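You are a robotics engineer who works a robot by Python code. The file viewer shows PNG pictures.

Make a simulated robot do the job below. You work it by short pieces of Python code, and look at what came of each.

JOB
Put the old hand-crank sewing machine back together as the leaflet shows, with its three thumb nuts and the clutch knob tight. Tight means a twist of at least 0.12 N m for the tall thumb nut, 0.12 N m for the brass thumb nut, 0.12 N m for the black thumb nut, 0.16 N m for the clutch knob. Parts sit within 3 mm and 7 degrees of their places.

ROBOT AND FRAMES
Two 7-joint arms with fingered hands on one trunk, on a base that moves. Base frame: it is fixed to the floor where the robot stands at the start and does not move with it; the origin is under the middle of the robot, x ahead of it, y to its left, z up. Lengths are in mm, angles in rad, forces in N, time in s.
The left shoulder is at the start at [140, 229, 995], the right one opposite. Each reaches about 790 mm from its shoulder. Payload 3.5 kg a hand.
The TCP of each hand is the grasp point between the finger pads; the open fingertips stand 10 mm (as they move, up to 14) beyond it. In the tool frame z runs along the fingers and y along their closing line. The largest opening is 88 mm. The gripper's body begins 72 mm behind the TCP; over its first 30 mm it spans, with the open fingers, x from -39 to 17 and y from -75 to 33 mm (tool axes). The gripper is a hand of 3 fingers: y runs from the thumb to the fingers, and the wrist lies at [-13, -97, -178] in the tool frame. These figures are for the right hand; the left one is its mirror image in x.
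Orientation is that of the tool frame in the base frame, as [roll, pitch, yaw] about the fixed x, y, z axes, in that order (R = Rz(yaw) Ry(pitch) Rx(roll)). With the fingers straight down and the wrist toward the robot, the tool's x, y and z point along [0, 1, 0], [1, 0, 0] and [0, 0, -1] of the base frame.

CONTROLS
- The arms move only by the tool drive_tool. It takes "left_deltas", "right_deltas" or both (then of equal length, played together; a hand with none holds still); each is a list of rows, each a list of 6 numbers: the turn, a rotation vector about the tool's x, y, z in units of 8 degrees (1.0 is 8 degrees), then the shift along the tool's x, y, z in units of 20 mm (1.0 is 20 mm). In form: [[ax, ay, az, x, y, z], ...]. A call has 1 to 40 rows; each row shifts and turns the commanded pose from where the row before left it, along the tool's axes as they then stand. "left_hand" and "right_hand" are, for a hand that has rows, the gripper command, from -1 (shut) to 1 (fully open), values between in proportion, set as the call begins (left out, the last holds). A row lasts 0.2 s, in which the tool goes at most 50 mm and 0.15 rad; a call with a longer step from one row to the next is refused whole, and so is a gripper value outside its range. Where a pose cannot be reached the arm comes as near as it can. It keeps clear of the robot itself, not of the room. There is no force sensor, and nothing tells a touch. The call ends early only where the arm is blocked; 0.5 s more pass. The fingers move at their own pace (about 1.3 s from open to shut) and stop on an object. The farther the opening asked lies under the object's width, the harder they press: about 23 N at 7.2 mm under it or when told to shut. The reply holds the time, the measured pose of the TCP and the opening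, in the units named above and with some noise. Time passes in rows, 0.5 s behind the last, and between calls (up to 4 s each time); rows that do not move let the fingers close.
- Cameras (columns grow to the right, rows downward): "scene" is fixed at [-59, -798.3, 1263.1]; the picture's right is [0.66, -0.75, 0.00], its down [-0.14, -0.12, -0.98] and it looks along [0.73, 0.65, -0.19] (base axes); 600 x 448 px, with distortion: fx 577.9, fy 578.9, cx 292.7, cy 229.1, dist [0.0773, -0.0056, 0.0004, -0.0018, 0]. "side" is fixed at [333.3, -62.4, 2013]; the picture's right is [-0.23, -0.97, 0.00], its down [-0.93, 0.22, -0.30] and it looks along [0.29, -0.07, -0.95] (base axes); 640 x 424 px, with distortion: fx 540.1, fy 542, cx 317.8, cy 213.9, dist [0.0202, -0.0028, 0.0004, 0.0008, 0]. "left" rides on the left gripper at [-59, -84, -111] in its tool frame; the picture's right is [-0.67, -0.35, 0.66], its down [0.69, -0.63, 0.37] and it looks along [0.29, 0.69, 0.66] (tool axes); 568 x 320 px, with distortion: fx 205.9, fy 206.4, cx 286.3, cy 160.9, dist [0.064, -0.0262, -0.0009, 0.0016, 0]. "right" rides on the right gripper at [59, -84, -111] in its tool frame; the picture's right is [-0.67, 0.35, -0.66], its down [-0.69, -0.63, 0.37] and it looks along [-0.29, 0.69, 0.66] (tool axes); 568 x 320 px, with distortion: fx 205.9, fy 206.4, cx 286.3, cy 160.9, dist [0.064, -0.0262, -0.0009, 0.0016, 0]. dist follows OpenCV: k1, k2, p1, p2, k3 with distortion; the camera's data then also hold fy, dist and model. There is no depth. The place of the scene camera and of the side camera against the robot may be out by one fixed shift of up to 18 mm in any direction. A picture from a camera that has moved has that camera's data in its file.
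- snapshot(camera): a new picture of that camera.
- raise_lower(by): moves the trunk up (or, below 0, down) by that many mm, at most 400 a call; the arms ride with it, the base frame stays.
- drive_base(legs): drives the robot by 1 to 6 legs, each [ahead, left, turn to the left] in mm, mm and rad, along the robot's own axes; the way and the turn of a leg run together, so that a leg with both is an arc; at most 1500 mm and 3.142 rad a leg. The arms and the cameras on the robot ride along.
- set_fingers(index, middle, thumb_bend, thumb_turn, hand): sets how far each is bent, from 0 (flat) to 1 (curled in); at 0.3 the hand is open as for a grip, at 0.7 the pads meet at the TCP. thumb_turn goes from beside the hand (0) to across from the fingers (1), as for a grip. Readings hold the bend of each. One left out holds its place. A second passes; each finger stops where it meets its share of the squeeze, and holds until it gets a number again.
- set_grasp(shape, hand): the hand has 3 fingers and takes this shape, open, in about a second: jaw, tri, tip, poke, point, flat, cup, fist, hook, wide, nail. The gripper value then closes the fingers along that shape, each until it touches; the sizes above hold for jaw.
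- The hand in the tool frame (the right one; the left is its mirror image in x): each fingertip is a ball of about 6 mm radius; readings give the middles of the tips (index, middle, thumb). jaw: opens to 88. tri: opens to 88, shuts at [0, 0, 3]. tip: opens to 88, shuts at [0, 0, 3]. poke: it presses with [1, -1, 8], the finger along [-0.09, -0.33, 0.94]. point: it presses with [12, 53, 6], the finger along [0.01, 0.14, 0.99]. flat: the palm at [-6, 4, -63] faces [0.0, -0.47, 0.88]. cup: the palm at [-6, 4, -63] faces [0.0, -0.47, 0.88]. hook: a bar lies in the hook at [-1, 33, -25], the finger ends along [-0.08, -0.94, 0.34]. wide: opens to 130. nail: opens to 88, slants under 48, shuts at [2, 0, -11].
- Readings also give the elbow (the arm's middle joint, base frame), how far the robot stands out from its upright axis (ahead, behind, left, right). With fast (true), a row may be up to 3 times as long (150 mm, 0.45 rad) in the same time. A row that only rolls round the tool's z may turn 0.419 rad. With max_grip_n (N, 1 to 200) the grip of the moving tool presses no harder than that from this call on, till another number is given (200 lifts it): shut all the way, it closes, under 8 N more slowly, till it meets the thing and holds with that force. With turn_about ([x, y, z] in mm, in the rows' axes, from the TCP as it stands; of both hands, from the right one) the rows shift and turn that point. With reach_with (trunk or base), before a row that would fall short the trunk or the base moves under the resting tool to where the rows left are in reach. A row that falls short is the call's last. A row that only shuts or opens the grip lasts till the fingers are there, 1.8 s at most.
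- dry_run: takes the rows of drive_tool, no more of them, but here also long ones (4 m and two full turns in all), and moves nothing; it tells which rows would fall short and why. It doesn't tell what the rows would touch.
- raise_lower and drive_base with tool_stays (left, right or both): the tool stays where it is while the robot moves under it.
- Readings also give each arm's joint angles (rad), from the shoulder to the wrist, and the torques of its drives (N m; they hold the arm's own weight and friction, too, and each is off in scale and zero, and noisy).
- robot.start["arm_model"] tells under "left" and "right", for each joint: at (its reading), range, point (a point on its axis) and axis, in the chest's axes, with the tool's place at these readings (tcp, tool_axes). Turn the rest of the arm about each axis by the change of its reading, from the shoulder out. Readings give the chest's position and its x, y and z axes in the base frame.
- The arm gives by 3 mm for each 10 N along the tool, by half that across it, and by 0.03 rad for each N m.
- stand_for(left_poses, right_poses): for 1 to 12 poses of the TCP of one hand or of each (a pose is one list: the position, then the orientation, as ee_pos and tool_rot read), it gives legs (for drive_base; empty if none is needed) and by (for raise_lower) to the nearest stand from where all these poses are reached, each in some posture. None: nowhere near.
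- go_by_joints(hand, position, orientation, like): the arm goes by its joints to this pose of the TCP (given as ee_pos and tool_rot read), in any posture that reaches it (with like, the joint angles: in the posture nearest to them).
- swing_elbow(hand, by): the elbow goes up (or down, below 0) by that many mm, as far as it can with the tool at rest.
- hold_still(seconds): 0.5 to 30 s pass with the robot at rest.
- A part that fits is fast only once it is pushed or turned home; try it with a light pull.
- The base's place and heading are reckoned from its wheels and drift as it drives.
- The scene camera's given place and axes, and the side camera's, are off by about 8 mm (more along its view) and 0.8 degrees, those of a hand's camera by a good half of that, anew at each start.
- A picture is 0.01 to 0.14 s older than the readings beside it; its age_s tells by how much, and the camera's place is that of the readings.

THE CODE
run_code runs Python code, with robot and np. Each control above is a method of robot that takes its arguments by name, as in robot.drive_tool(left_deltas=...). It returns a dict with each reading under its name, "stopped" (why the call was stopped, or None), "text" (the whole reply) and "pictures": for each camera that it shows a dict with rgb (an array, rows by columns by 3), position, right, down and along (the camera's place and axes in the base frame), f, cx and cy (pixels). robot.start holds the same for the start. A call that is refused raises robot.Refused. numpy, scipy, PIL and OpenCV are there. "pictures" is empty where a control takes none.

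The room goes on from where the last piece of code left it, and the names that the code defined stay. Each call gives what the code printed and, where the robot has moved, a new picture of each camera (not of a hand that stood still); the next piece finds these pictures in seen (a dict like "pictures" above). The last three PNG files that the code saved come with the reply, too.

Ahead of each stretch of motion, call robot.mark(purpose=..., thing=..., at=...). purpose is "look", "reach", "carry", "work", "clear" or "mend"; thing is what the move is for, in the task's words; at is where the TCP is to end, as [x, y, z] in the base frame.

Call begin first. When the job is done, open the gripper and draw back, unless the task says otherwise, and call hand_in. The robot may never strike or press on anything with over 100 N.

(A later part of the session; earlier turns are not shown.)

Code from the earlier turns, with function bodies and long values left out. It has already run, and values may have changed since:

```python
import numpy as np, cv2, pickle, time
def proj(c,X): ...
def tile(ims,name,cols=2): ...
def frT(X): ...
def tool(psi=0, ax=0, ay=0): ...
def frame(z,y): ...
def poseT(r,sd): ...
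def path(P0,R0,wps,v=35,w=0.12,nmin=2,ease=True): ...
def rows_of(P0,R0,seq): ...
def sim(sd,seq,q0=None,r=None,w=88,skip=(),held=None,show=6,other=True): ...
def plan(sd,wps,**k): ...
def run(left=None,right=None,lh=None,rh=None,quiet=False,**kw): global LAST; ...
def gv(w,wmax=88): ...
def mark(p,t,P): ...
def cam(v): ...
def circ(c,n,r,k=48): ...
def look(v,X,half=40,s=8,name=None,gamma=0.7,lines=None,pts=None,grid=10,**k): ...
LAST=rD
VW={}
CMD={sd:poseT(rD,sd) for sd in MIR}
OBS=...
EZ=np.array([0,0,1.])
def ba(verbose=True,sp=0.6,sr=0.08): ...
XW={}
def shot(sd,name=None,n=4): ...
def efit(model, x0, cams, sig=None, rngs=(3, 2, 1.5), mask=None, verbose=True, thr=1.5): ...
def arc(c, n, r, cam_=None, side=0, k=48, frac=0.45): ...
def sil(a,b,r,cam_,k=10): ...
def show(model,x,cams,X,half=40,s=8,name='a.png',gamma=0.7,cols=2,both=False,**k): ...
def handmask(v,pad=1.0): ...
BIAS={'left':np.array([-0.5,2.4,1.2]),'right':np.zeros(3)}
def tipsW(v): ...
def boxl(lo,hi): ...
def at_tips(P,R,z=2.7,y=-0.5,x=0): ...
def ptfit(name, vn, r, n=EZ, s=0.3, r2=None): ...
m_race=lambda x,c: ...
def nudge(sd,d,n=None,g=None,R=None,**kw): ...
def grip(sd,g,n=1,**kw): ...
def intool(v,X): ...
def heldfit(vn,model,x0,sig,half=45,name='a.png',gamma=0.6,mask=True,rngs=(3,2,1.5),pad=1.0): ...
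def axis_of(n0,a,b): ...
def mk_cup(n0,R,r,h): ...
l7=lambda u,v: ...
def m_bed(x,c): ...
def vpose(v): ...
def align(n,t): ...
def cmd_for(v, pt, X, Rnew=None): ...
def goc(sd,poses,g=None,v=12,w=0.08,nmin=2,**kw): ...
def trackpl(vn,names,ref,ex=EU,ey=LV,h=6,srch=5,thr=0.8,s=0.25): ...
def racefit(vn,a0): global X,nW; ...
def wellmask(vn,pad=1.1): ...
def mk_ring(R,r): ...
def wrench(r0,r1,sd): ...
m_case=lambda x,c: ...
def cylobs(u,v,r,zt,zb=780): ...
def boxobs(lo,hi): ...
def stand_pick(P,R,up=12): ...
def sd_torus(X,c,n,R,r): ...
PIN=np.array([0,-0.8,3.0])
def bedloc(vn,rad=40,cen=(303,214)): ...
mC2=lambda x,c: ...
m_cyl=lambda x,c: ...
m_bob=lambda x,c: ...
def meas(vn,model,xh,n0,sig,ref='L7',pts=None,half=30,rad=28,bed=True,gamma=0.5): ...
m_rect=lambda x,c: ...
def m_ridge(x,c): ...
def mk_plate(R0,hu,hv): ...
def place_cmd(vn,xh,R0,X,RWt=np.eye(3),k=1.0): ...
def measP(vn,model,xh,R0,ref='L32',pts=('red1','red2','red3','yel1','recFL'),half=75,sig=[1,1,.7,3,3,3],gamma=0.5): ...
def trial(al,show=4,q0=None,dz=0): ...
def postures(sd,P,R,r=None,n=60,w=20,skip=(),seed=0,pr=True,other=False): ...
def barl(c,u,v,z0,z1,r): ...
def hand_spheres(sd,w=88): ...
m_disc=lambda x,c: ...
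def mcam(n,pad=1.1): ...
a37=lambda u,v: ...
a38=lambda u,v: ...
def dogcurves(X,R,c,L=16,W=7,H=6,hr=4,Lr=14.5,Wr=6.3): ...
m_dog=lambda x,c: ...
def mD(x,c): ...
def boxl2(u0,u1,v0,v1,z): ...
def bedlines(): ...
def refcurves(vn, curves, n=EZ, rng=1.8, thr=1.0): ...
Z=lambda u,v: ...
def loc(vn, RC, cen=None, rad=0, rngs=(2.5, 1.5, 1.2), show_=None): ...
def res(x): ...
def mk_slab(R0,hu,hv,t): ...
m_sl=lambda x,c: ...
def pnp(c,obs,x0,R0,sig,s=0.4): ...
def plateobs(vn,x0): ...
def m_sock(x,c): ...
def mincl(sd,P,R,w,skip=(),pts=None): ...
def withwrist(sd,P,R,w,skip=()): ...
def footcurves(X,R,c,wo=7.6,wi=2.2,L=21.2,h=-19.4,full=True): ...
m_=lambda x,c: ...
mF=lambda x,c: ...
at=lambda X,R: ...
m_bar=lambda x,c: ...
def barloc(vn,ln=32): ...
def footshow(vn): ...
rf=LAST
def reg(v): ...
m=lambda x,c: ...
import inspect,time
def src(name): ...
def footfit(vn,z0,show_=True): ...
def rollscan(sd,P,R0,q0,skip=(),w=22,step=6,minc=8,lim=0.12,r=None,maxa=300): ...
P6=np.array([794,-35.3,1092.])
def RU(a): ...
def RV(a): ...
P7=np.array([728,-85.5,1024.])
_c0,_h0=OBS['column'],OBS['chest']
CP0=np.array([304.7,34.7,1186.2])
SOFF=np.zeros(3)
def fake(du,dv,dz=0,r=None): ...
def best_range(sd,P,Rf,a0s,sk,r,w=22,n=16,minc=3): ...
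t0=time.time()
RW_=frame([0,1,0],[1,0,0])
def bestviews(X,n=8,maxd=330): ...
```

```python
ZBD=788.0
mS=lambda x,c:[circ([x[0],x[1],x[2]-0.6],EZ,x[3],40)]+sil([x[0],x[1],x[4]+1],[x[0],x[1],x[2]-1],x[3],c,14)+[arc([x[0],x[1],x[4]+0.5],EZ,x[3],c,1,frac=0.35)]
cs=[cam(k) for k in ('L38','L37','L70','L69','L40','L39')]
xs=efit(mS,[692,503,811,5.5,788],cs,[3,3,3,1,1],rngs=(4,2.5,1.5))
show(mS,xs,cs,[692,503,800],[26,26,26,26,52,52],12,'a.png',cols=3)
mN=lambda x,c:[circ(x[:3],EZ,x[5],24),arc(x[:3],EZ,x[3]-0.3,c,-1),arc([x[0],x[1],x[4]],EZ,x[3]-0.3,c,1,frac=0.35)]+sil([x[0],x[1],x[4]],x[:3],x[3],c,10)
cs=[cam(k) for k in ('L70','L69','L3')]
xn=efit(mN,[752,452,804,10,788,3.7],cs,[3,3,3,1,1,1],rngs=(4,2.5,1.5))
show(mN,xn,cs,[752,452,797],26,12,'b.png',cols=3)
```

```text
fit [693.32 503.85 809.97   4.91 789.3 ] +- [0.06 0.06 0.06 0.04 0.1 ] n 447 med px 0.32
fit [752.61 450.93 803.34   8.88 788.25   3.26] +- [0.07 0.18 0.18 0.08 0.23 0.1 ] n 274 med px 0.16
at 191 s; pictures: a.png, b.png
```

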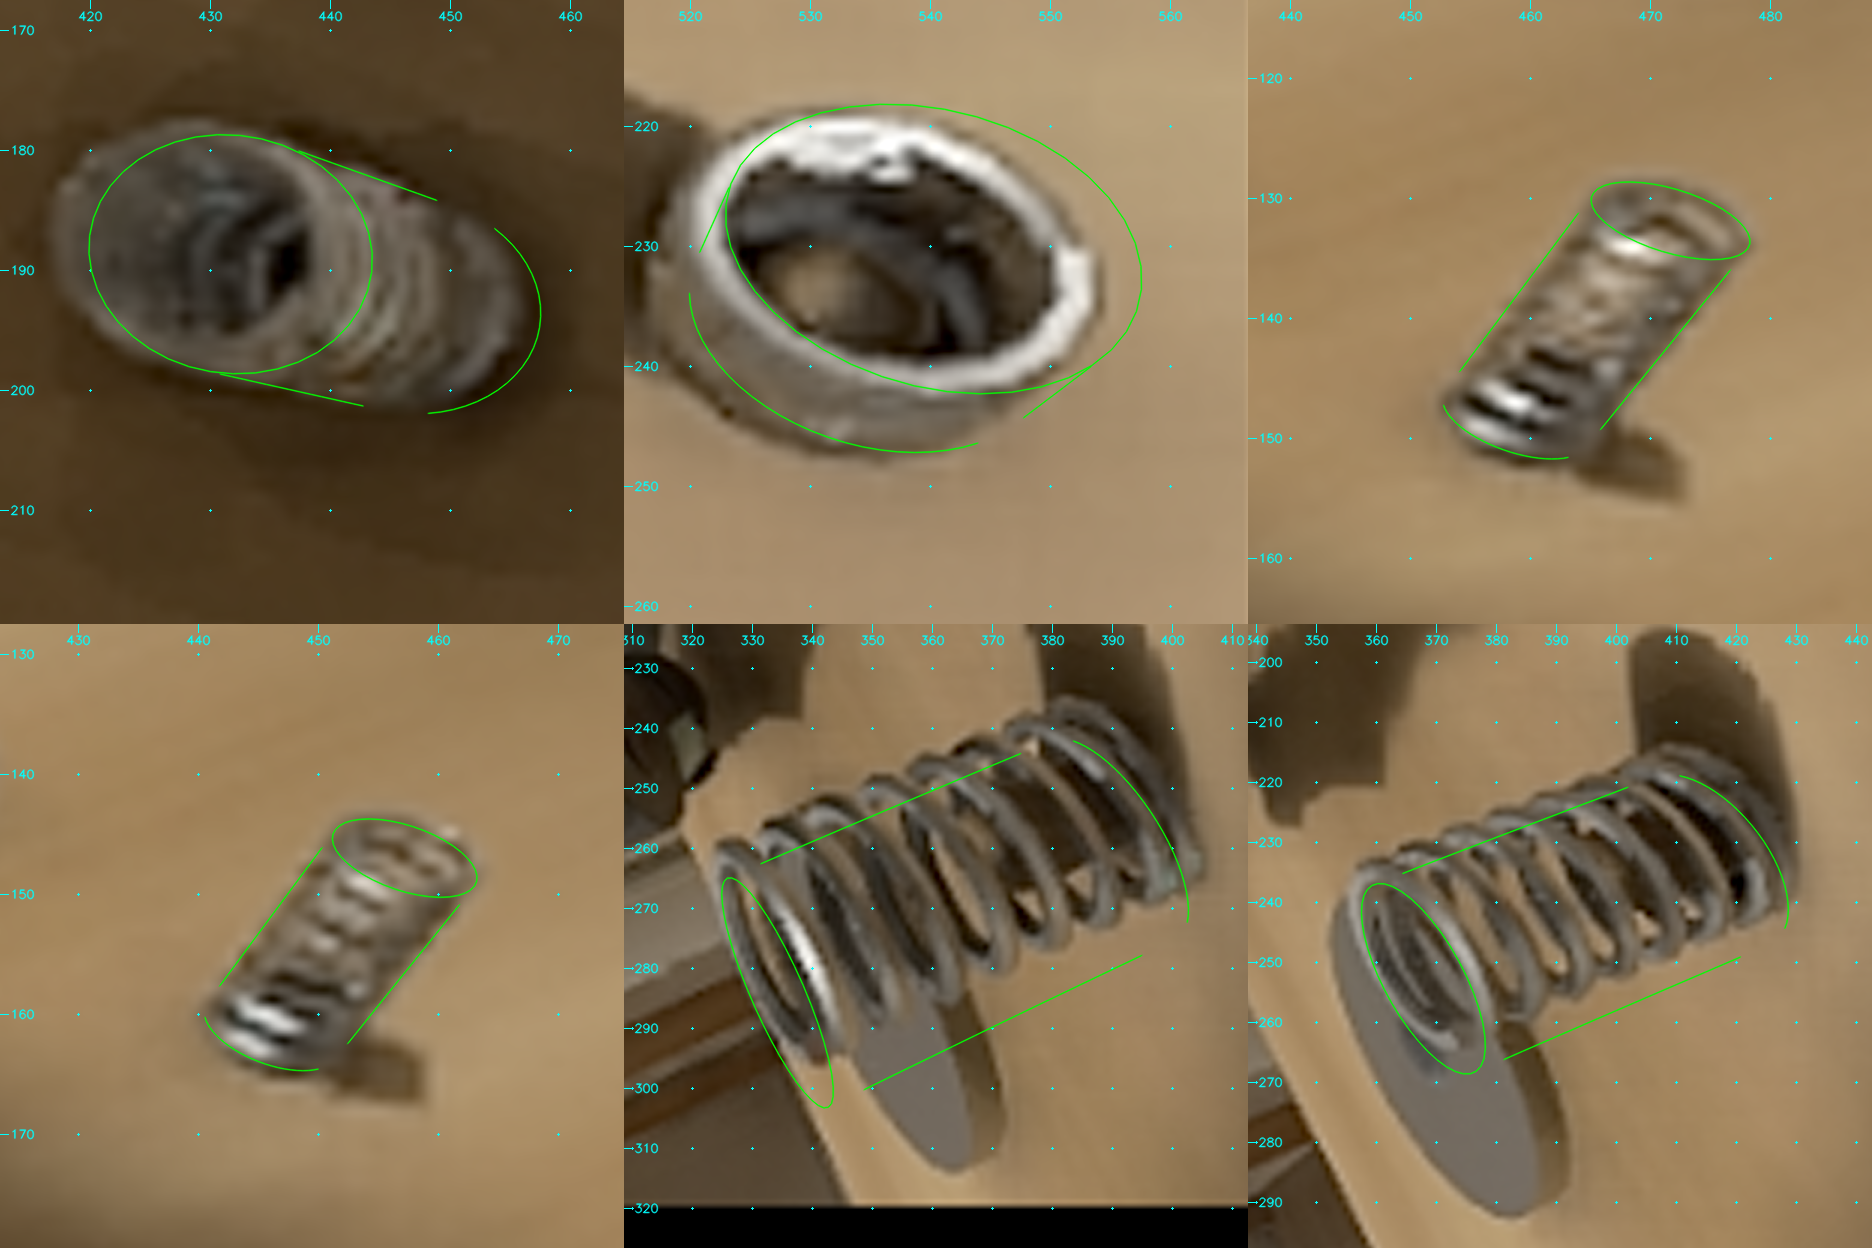

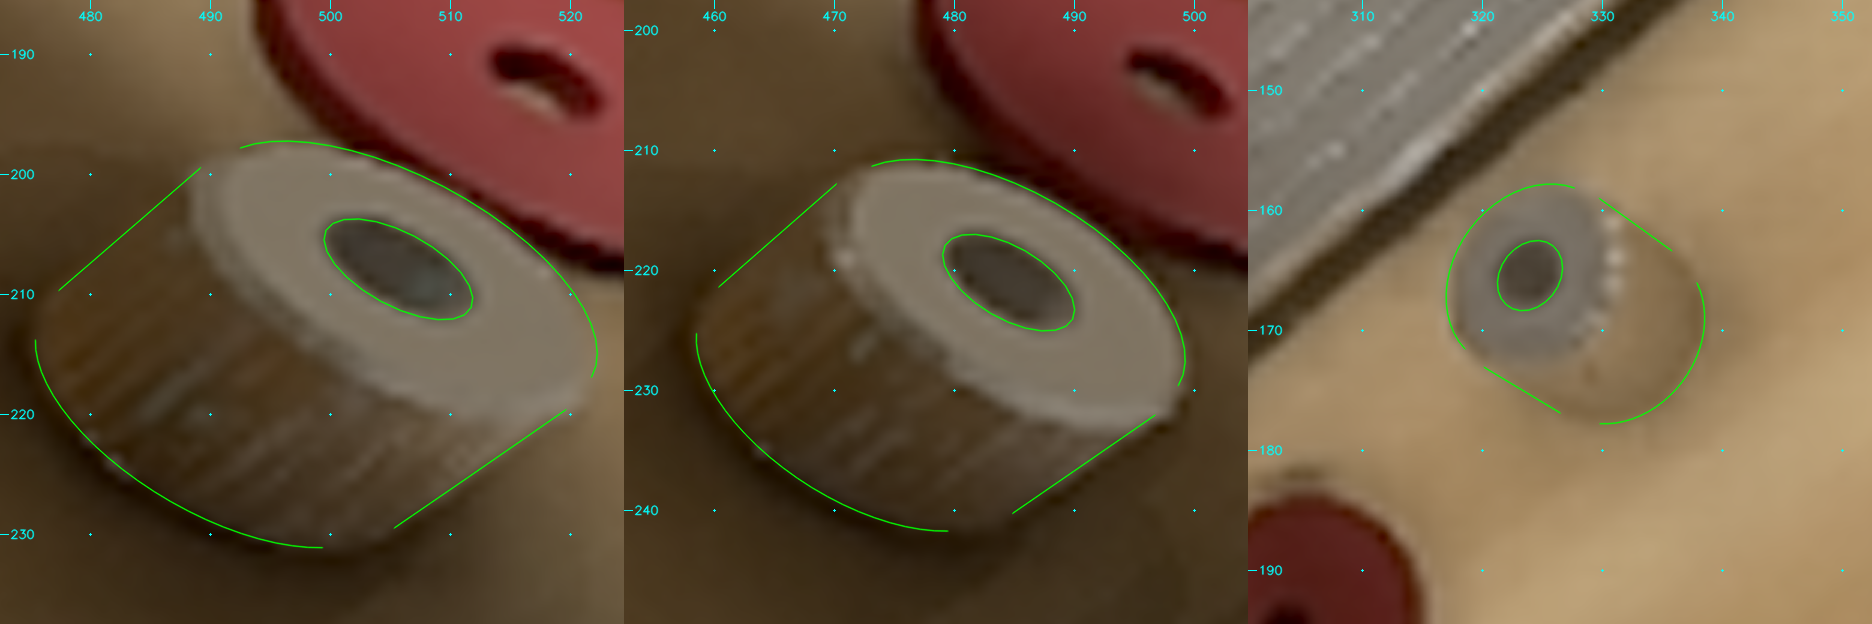

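```python
SPR=np.array([692.6,503.3,810.0]); TN=np.array([752.6,450.9,803.3])
OBS['foot']=cylobs(796.6,-35.3,6.5,893)
P0,R0=poseT(LAST,'left'); P0=P0+[0,0,0]
d40=np.array([np.cos(np.radians(40)),np.sin(np.radians(40)),0])
Rs=tool(-40)
Ph=SPR+[0,0,14]-Rs@PIN
wpsL=[(P0+d40*22+[0,0,2],R0),(P0+[25,62,14],tool(-58,3,-38)),(np.array([800,130,920.]),tool(-55,0,-25)),(np.array([740,360,905.]),tool(-45,0,-8)),(Ph+[0,-12,30],Rs),(Ph,Rs)]
sL=path(P0,R0,wpsL,v=42)
q,wo,Q=sim('left',sL,w=26,show=8)
PR,RR=poseT(LAST,'right')
sR=path(PR,RR,[(np.array([660,-430,1180.]),tool(15))],v=30)
qr,wo,Qr=sim('right',sR,w=88,show=8)
print(len(sL),len(sR)); print(Q[::3].round(2))
print(rollscan('right',np.array([660,-430,1180.]),tool(15),qr,w=88))
```

```text
left 16 rows ikerr 0.1 q [ 0.33  1.64 -0.92  1.63  2.61 -0.53 -1.15] elbow [ 405.  571. 1187.] | tips/spring 11@15, upper/chest 12@1, tips/foot 14@0, fingers/spring 17@15, fingers/foot 18@0, tips/bed 22@0, tips/pbar 22@0, fingers/pbar 23@0
right 14 rows ikerr 420.9 q [-1.12  1.66  1.51  2.15 -1.89  1.22 -2.97] elbow [ 287. -495. 1270.] | upper/chest 4@8, wrist/shelf 96@1, fore/shelf 104@1, tips/pillar 110@5, tips/marm 113@0, fingers/pillar 115@5, fingers/marm 119@0, tips/topstud 120@0
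16 14
[[ 1.22  0.37 -1.12  0.84  2.49 -1.22 -0.13]
 [ 1.19  0.81 -1.17  1.36  2.32 -1.07 -0.01]
 [ 1.05  1.19 -1.14  1.71  2.16 -0.91 -0.04]
 [ 0.84  1.5  -1.06  1.84  2.16 -0.76 -0.27]
 [ 0.5   1.73 -0.96  1.8   2.45 -0.58 -0.82]
 [ 0.33  1.64 -0.92  1.63  2.61 -0.53 -1.15]]
[(0, 'ik', array([-1.12,  1.66,  1.51,  2.15, -1.89,  1.22, -2.97])), (0, 'ik', array([-1.12,  1.66,  1.51,  2.15, -1.89,  1.22, -2.97]))]
at 191 s; pictures: none, as the robot has not moved
```

```python
for Pp,psi in (([700,-430,1180.],-45),([700,-400,1150.],-30),([680,-400,1150.],-60),([740,-400,1150.],-30)):
    sR=path(PR,RR,[(np.array(Pp),tool(psi))],v=30); qr,wo,Qr=sim('right',sR,w=88,show=5)
    print(robot.dry_run(right_deltas=rows_of(*CMD['right'],sR))['text'].split('\n')[0][:200])
```

```text
right 13 rows ikerr 0.2 q [ 2.09  1.93 -1.66  2.06 -2.38  1.88 -2.48] elbow [ 366. -487. 1299.] | upper/chest 7@11, wrist/shelf 96@1, fore/shelf 104@1, tips/pillar 110@4, tips/marm 113@0
every row is in reach
right 12 rows ikerr 0.2 q [ 1.98  1.98 -1.62  2.17 -2.24  1.61 -2.5 ] elbow [ 354. -489. 1293.] | upper/chest 7@0, tips/pillar 92@7, fingers/pillar 98@7, wrist/shelf 98@0, tips/marm 102@6
every row is in reach
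right 12 rows ikerr 0.2 q [ 2.13  1.87 -1.75  2.21 -2.53  2.1  -2.18] elbow [ 384. -484. 1305.] | upper/chest 6@10, tips/pillar 93@6, wrist/shelf 98@0, fingers/pillar 98@6, tips/marm 102@5
every row is in reach
right 12 rows ikerr 0.2 q [ 1.96  1.85 -1.63  2.04 -2.24  1.57 -2.49] elbow [ 391. -484. 1302.] | upper/chest 7@0, tips/pillar 93@6, wrist/shelf 98@0, fingers/pillar 99@6, fore/shelf 106@0
every row is in reach
at 191 s; pictures: scene, side
```

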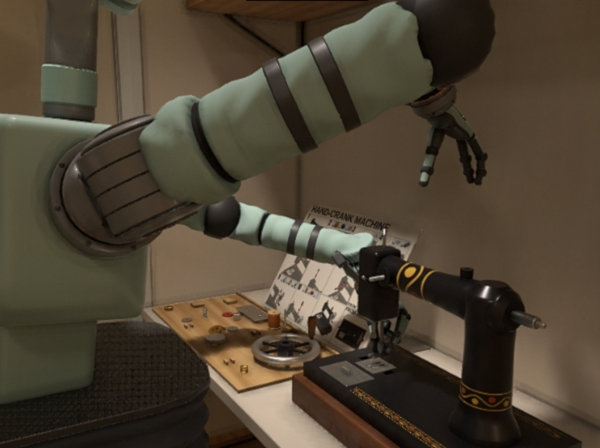

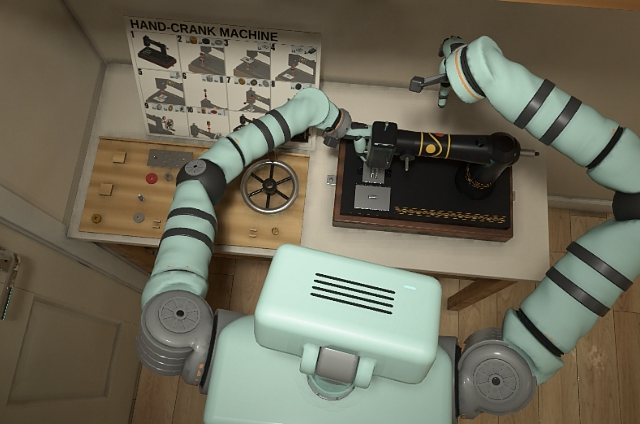

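```python
mark('clear','presser foot',(816,-20,884))
P,R=CMD['left']
r=run(left=[(P+[0,0,2.2],R)]*2,lh=gv(26)); print(wrench(rf,r,'left'),r['left_fingertips'])
reg('L90'); footfit('L90',892)
```

```text
NOTE ["left joints allow a turn about the tool's z of: [0.349, -1.92]"]
left P [799.1 -32.6 880.6] err [-1.6  0.7  3.2] rot [ 0.  -0.4  0.1] w 11.4 q [ 1.21  0.4  -1.16  0.98  2.42 -1.12 -0.08] elb [ 644.  299. 1073.] stop None
[-1.13 -0.81  2.38] [[-0.7, 11.1, 2.9], [7.0, -2.8, -49.0], [0.3, -11.3, 2.2]]
L90 ee-cmd [-1.6  0.7  3.2] cam-cmd [-1.7  1.7  2.6] rot [ 0.04 -0.36  0.13]
L90 tracked ['spBR', 'spBL2', 'spFR', 'npFR2', 'npFL2', 'slFL2', 'red1', 'yel1']
L90 [ 0.07 -0.8   0.13]
fit [796.59 -35.21 893.04  -0.09   0.04   0.58] +- [0.1  0.43 0.63 0.81 0.61 1.38] n 126 med px 0.13
at 192 s; pictures: scene, left, side, a.png
```

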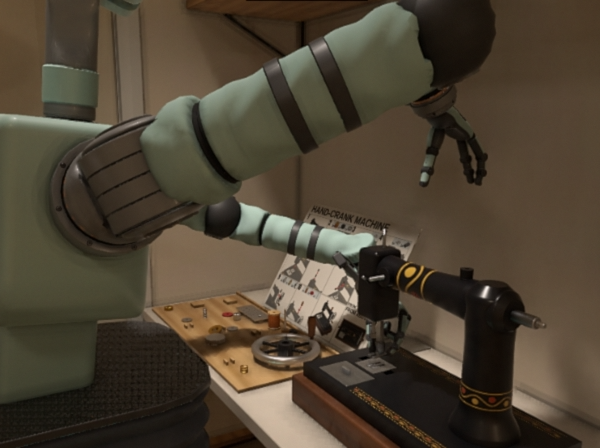

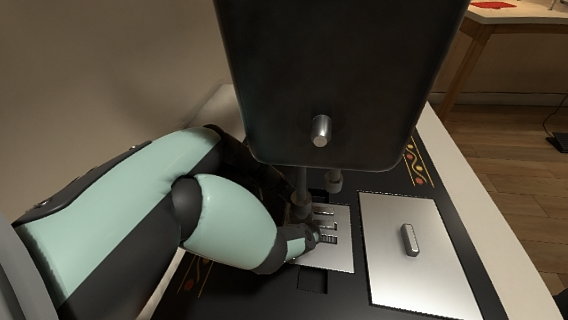

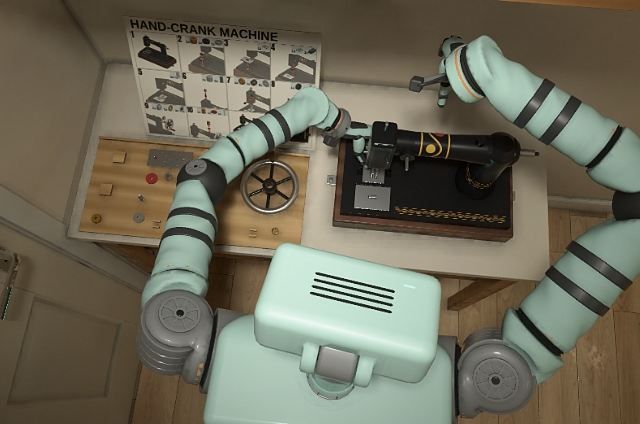

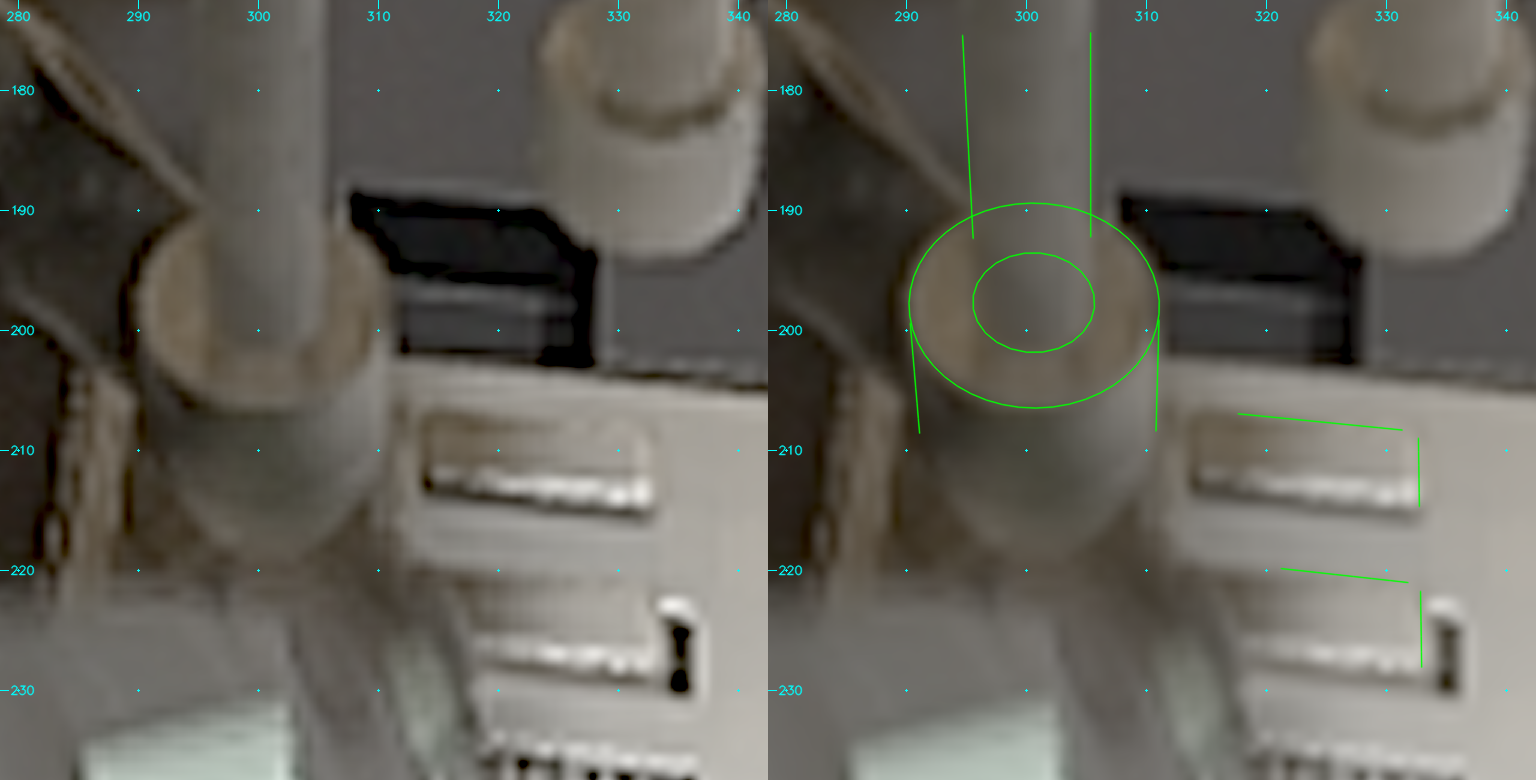

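```python
def go2(wl=None,wr=None,lh=None,rh=None,v=40,vr=None,w=0.12,skip=(),heldL=None,heldR=None,wdL=None,wdR=None,minclear=3,**kw):
    S={}
    for sd,wps,held,wd,vv in (('left',wl,heldL,wdL,v),('right',wr,heldR,wdR,vr or v)):
        if wps is None: continue
        s_=plan(sd,[(np.array(P,float)-BIAS[sd],R) for P,R in wps],v=vv,w=w); S[sd]=s_
        q,wo,Q=sim(sd,[(P+BIAS[sd],R) for P,R in s_],w=wd or LAST[sd+'_width'],skip=skip,held=held,show=4,other=(wl is None or wr is None))
        bad={k:x for k,x in wo.items() if x[0]<minclear and k not in (('upper','chest'),)}
        if bad: print('NOT RUN, too near:',bad); return None
        t=robot.dry_run(**{sd+'_deltas':rows_of(*CMD[sd],s_)[:40]})['text'].split('\n')[0]
        if 'every row is in reach' not in t: print('NOT RUN:',t); return None
    return run(lh=lh,rh=rh,**S,**kw)
P0,R0=poseT(LAST,'left')
wpsL=[(P0+d40*14+[0,0,4],R0),(P0+d40*28+[0,4,8],R0),(P0+[25,66,16],tool(-58,3,-38)),(np.array([800,130,920.]),tool(-55,0,-25)),(np.array([740,360,905.]),tool(-45,0,-8)),(Ph+[0,-12,30],Rs),(Ph,Rs)]
mark('reach','steel spring (right hand moves aside)',Ph)
r=go2(wpsL,[([700,-400,1150.],tool(-30))],v=40,vr=24,wdL=26)
shot('left','L91',6); shot('right','R3',8); shot('scene','C10',8)
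look('L91',SPR,50,10,'a.png',pts={'s':SPR})
look('C10',[790,-35,880],22,14,'b.png',gamma=0.5);
```

```text
left 16 rows ikerr 0.1 q [ 0.33  1.65 -0.92  1.63  2.62 -0.53 -1.15] elbow [ 406.  571. 1188.] | tips/spring 11@15, upper/chest 13@1, tips/foot 14@0, fingers/spring 17@15
right 15 rows ikerr 0.1 q [ 1.99  1.98 -1.61  2.17 -2.24  1.62 -2.51] elbow [ 354. -489. 1291.] | upper/chest 7@4, tips/pillar 91@8, fingers/pillar 97@9, wrist/shelf 99@0
NOTE ["left joints allow a turn about the tool's z of: [3.665, -0.349]", "right joints allow a turn about the tool's z of: [5.585, -0.349]"]
left P [693.1 499.4 828.8] err [-1.7 -3.   4.1] rot [-0.1 -0.1 -0.1] w 28.1 q [ 0.29  1.66 -0.87  1.66  2.6  -0.52 -1.14] elb [ 403.  574. 1191.] stop None
right P [ 697.1 -399.5 1150.4] err [-2.9  0.5  0.4] rot [ 0.4 -0.2  0.1] w 87.4 q [ 1.93  2.01 -1.55  2.18 -2.22  1.61 -2.52] elb [ 348. -487. 1290.] stop None
L91 ee-cmd [-1.7 -3.   4.1] cam-cmd [-2.5  0.1  3.7] rot [-0.01 -0.02 -0.08]
R3 ee-cmd [-2.9  0.5  0.4] cam-cmd [-3.2  0.2  0.1] rot [ 0.35 -0.19  0.08]
at 196 s; pictures: scene, right, left, side, a.png, b.png
```

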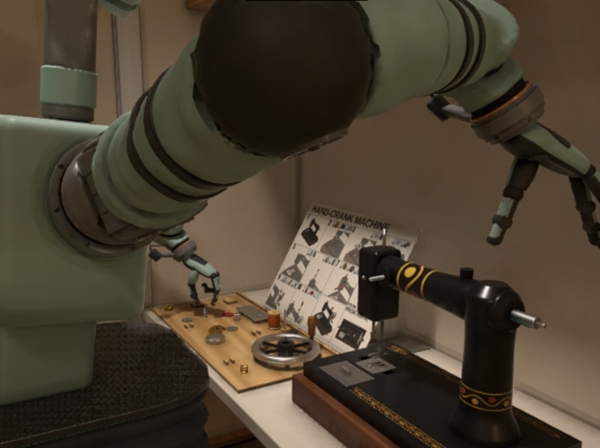

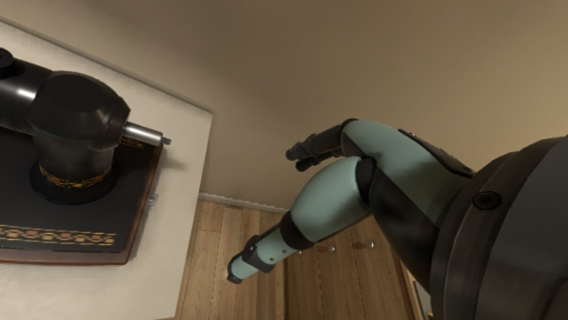

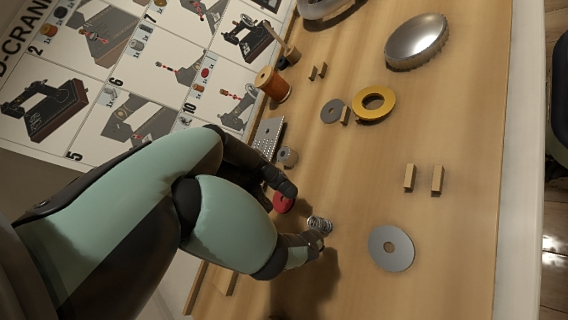

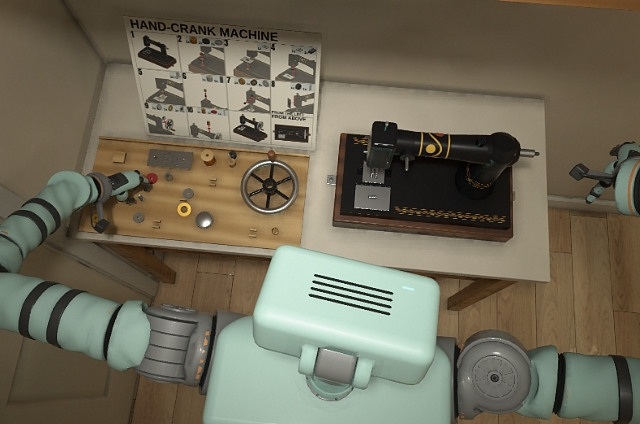

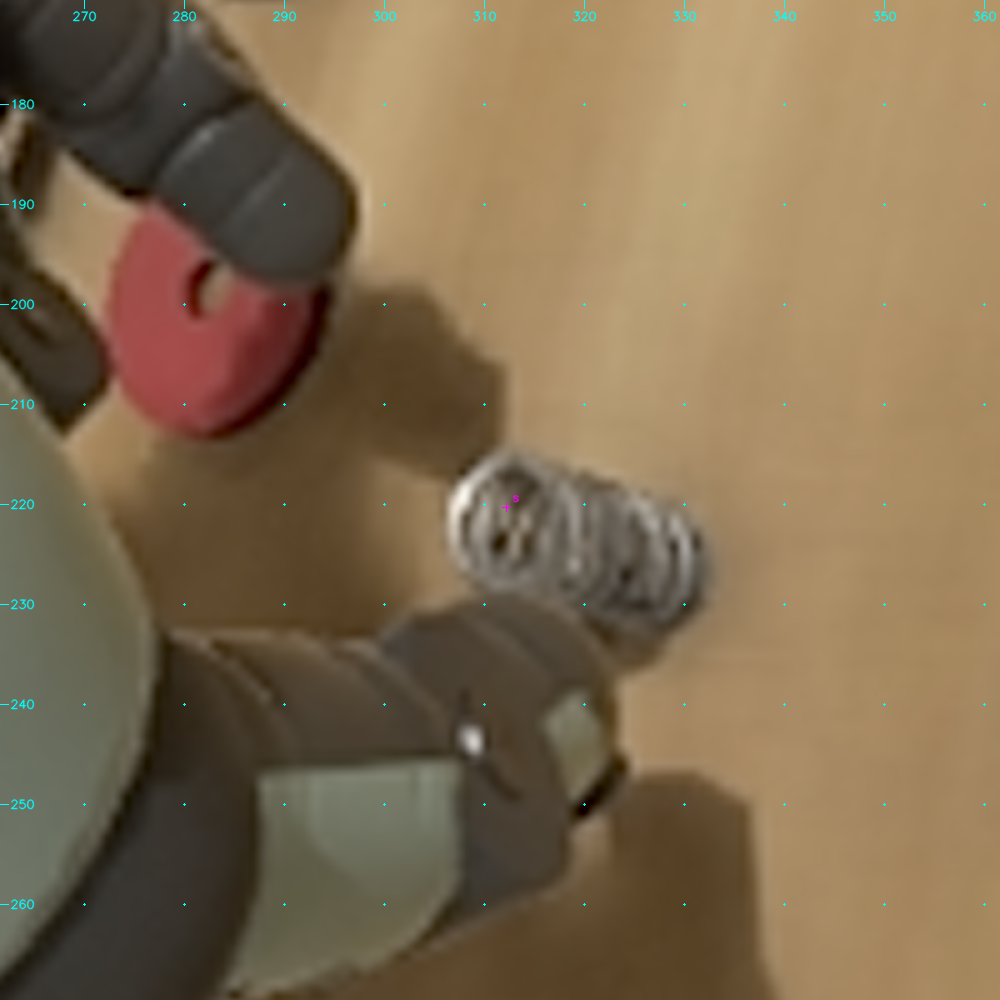

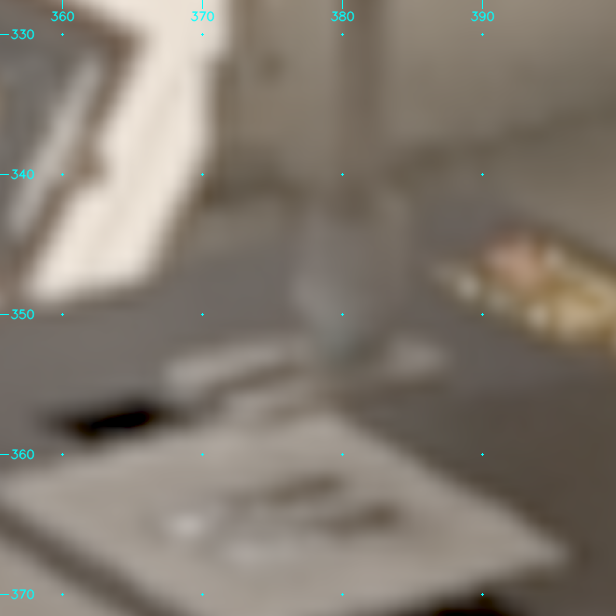

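```python
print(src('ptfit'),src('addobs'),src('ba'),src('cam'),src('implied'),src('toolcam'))
print({k:np.round(v,1).tolist() for k,v in XW.items()})
```

```text
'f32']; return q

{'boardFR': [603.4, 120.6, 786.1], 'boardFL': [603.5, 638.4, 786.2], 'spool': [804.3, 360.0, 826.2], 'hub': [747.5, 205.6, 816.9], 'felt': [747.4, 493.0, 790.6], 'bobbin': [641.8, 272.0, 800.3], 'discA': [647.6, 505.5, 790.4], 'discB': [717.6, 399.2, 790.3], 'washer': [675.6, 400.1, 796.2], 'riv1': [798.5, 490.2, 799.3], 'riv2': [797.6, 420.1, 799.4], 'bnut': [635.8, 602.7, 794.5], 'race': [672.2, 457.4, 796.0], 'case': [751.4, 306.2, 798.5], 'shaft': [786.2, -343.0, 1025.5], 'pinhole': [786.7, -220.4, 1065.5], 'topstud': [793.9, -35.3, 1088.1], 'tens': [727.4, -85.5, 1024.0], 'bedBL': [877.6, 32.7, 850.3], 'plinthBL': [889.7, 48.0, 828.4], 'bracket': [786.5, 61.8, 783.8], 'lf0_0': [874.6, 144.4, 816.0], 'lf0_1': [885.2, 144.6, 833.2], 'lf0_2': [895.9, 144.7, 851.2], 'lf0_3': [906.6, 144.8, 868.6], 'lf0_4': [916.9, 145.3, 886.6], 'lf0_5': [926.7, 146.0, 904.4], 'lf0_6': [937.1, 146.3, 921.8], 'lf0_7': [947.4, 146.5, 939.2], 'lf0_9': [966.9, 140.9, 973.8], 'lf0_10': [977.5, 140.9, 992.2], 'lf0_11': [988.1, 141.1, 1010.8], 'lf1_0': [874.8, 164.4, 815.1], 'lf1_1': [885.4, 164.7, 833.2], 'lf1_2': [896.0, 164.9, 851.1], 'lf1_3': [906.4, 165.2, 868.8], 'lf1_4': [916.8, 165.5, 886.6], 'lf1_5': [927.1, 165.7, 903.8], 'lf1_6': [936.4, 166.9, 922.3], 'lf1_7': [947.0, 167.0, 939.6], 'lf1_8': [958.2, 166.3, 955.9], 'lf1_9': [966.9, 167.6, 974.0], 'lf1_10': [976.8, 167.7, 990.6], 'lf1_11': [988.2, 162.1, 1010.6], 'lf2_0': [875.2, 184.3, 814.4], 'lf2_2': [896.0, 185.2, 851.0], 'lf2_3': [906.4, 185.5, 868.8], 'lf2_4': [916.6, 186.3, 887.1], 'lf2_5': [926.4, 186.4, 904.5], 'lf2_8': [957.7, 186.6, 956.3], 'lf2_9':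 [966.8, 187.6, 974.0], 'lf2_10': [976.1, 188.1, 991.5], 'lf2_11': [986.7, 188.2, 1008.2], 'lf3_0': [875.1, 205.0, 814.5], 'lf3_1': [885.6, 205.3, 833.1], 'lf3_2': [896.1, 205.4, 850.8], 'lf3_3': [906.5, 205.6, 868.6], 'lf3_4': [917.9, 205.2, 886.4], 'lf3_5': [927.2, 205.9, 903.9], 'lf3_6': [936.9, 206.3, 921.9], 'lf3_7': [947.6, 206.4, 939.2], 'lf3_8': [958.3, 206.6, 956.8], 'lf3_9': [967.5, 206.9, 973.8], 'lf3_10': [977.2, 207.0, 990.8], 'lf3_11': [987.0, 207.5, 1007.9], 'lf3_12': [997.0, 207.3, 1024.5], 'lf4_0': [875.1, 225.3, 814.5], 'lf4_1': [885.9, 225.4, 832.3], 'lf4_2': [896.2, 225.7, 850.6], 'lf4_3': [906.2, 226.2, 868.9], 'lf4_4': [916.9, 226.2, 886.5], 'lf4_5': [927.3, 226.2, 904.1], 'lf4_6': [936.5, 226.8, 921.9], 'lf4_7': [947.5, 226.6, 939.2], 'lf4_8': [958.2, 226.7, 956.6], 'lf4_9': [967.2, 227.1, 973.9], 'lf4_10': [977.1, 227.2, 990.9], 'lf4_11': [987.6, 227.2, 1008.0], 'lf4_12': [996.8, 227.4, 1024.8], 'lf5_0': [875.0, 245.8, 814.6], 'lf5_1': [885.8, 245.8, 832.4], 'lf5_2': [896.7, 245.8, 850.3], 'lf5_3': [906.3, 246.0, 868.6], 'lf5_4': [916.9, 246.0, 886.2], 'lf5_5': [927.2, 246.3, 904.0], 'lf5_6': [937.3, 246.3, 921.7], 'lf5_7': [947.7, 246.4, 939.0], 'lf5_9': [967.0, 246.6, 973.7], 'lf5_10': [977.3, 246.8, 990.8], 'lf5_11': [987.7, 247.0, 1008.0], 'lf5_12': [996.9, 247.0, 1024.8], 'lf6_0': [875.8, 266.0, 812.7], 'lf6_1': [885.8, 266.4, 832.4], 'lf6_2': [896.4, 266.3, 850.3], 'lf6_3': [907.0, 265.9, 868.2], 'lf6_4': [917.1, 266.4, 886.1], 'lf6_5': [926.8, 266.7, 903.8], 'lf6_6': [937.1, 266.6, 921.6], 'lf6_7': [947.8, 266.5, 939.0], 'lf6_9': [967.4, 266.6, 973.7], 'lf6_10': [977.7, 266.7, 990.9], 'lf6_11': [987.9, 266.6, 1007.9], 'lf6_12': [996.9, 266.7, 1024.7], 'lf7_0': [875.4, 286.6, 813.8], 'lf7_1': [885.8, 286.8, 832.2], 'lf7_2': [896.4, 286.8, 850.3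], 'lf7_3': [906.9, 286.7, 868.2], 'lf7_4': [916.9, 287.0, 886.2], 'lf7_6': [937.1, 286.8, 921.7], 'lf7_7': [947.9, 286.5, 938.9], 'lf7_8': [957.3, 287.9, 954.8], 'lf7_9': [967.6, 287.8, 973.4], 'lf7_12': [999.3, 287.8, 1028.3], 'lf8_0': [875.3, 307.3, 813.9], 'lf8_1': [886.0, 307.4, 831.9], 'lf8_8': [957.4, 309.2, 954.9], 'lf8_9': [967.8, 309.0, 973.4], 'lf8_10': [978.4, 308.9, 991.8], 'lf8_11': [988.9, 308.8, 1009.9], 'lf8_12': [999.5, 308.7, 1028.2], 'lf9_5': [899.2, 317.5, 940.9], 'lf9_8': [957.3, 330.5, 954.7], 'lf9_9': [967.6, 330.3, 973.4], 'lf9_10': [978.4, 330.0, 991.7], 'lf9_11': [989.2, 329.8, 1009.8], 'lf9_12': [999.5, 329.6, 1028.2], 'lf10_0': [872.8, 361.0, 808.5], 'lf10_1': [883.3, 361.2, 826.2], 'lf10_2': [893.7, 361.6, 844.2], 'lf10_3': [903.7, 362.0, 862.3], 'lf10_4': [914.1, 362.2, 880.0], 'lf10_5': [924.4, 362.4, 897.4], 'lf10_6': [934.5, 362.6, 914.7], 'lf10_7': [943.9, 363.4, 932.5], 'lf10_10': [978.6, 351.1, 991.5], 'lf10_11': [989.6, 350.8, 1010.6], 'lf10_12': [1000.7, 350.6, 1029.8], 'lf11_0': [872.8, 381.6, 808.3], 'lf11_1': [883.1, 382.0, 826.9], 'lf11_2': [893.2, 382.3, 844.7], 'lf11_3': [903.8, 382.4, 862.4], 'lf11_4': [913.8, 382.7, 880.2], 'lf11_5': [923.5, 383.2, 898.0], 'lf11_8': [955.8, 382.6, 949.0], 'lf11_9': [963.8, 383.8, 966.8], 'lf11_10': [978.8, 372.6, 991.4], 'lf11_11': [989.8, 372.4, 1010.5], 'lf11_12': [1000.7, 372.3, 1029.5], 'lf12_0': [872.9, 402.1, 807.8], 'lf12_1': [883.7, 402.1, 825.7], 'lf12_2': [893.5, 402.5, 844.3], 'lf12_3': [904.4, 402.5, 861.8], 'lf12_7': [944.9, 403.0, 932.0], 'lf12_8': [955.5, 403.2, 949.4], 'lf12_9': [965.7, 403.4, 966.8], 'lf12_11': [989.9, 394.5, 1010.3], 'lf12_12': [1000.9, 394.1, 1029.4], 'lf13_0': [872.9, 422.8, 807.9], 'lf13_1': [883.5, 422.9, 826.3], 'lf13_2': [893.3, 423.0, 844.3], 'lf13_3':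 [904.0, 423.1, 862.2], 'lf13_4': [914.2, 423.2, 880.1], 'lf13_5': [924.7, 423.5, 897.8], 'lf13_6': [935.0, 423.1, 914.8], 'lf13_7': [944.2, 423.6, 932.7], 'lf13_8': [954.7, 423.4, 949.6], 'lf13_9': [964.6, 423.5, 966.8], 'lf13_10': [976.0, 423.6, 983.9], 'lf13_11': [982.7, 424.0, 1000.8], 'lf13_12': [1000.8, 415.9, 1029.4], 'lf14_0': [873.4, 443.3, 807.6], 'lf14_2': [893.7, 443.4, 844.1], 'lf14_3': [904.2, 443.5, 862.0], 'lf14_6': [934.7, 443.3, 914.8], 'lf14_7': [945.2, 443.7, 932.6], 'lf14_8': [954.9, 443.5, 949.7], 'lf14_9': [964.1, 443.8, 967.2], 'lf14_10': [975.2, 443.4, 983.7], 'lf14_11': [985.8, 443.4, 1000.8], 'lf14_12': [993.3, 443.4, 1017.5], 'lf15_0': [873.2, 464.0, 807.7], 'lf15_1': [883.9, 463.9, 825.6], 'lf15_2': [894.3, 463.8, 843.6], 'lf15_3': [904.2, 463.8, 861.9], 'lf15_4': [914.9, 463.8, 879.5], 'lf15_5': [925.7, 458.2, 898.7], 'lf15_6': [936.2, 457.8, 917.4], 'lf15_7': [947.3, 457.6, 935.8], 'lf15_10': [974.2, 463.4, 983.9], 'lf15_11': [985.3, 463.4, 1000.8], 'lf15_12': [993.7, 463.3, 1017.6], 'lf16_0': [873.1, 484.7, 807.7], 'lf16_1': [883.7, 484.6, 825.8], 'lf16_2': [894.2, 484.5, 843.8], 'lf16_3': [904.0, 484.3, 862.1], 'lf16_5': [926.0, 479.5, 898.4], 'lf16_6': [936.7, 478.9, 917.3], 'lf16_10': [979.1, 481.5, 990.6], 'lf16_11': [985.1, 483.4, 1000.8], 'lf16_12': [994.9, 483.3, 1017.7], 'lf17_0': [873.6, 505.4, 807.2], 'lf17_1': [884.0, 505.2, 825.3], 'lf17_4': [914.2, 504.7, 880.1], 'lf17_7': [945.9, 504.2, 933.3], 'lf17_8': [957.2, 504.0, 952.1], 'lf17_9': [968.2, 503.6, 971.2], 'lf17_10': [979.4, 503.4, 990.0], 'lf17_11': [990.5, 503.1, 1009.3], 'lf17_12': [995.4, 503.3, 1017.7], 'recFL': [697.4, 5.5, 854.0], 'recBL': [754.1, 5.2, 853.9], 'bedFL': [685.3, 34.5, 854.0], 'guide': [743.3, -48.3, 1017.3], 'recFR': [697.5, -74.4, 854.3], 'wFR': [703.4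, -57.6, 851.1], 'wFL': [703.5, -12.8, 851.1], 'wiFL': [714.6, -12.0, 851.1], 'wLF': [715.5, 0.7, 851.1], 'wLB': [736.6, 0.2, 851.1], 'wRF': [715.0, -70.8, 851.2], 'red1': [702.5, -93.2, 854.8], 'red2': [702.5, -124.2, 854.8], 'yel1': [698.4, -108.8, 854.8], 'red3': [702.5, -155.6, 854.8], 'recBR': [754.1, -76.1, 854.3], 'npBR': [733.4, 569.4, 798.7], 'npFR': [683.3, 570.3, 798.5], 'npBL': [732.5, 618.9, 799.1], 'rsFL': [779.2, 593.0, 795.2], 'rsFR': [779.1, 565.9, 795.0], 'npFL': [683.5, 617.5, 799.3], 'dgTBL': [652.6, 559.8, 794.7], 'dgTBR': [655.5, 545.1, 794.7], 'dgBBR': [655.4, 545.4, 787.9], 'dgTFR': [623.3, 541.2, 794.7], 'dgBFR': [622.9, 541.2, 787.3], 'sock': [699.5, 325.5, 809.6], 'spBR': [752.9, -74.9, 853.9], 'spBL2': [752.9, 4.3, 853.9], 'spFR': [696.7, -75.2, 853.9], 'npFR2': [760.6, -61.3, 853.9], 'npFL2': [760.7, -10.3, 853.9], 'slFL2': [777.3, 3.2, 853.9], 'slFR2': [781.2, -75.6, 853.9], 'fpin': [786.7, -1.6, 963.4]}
at 196 s; pictures: none, as the robot has not moved
```

```python
XW['tnut']=TN.copy()
for v in ('L70','L69','L3'): ptfit('tnut',v,3.26)
print(ptfit('discA','L91',12.94,r2=3.1),ptfit('felt','L91',14.3,r2=3.0),ptfit('discB','L91',12.94,r2=3.1),ptfit('tnut','L91',3.26))
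ba(False); print(VW['L91']['dP'],XW['tnut'],XW['discA'],XW['discB'])
c=cam('L91'); c['mask']=handmask('L91')
xs=efit(mS,[692.6,503.3,810,4.9,788.5],[c],[3,3,0.2,0.1,0.3],rngs=(3,2,1.5))
show(mS,xs,[c],[692,503,800],24,16,'a.png',both=True)
print(tipsW('L91'),LAST['left_fingertips'])
```

```text
[647.52 504.54 790.72] [748.15 491.86 789.76] [717.37 398.61 790.92] [752.75 449.83 803.43]
[-0.07  0.86  0.05] [752.61 450.78 803.63] [647.55 505.46 790.41] [717.68 399.14 790.4 ]
fit [692.67 505.05 809.92   4.89 788.65] +- [0.25 0.19 0.19 0.08 0.28] n 58 med px 0.27
[[707.16 489.7  825.58]
 [693.87 509.5  869.07]
 [677.46 514.82 826.87]] [[0.1, 19.0, 3.1], [6.7, -3.9, -40.4], [0.2, -19.9, 1.8]]
at 196 s; pictures: a.png
```

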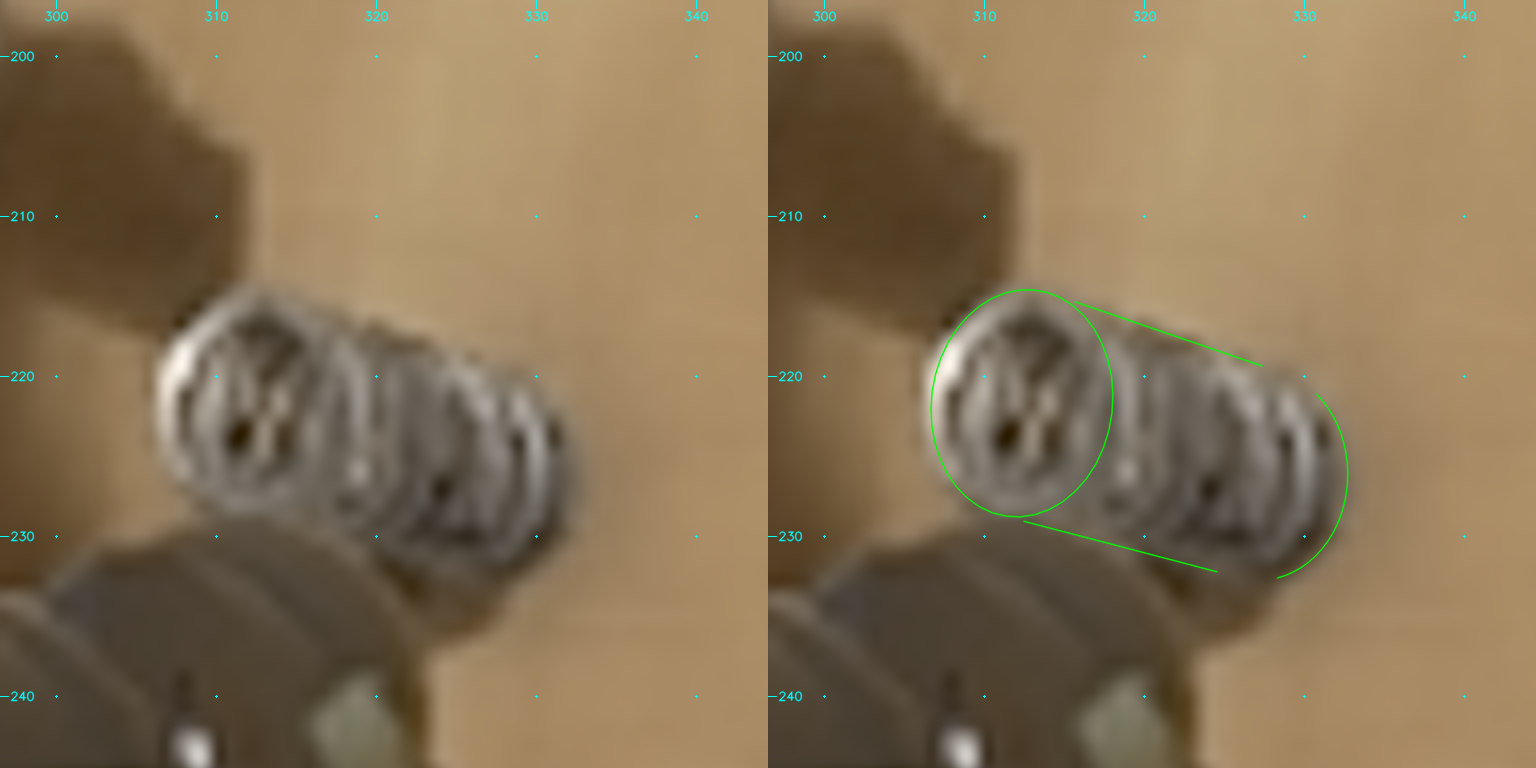

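```python
SPR=np.array([692.7,505.0,810.0]); OBS.pop('spring',None)
Pg,Rg=cmd_for('L91',PIN,SPR-[0,0,8.5],tool(-40))
mark('reach','steel spring',SPR-[0,0,5.5]-Rg@[0,-0.8,0])
P,R=CMD['left']
r=goc('left',[(Pg+[0,0,13],Rg),(Pg,Rg)],g=gv(21),v=9)
shot('left','L92',6)
for n_,a,b in (('discA',12.94,3.1),('discB',12.94,3.1)): ptfit(n_,'L92',a,r2=b)
ba(False); print(VW['L92']['dP']); c=cam('L92'); c['mask']=handmask('L92')
xs=efit(mS,[*SPR,4.9,788.5],[c],[3,3,0.2,0.1,0.3],rngs=(3,2,1.5))
show(mS,xs,[c],[692,503,800],30,14,'a.png',both=True); T_=tipsW('L92'); print(T_,(T_[0]+T_[2])/2)
```

```text
NOTE ["left joints allow a turn about the tool's z of: [3.665, -0.349]"]
left P [692.1 504.5 802.2] err [-3.4 -0.6  1.7] rot [-0.1 -0.1 -0.1] w 19.9 q [ 0.28  1.58 -0.87  1.59  2.57 -0.52 -1.17] elb [ 406.  572. 1167.] stop None
L92 ee-cmd [-3.4 -0.6  1.7] cam-cmd [-3.1 -0.5  1.1] rot [ 0.03 -0.04 -0.14]
[0.42 0.11 0.33]
fit [692.48 504.99 810.05   4.91 788.4 ] +- [0.26 0.14 0.19 0.08 0.28] n 66 med px 0.32
[[705.3  494.42 799.44]
 [693.98 511.88 842.85]
 [679.67 515.84 799.14]] [692.49 505.13 799.29]
at 197 s; pictures: scene, left, side, a.png
```

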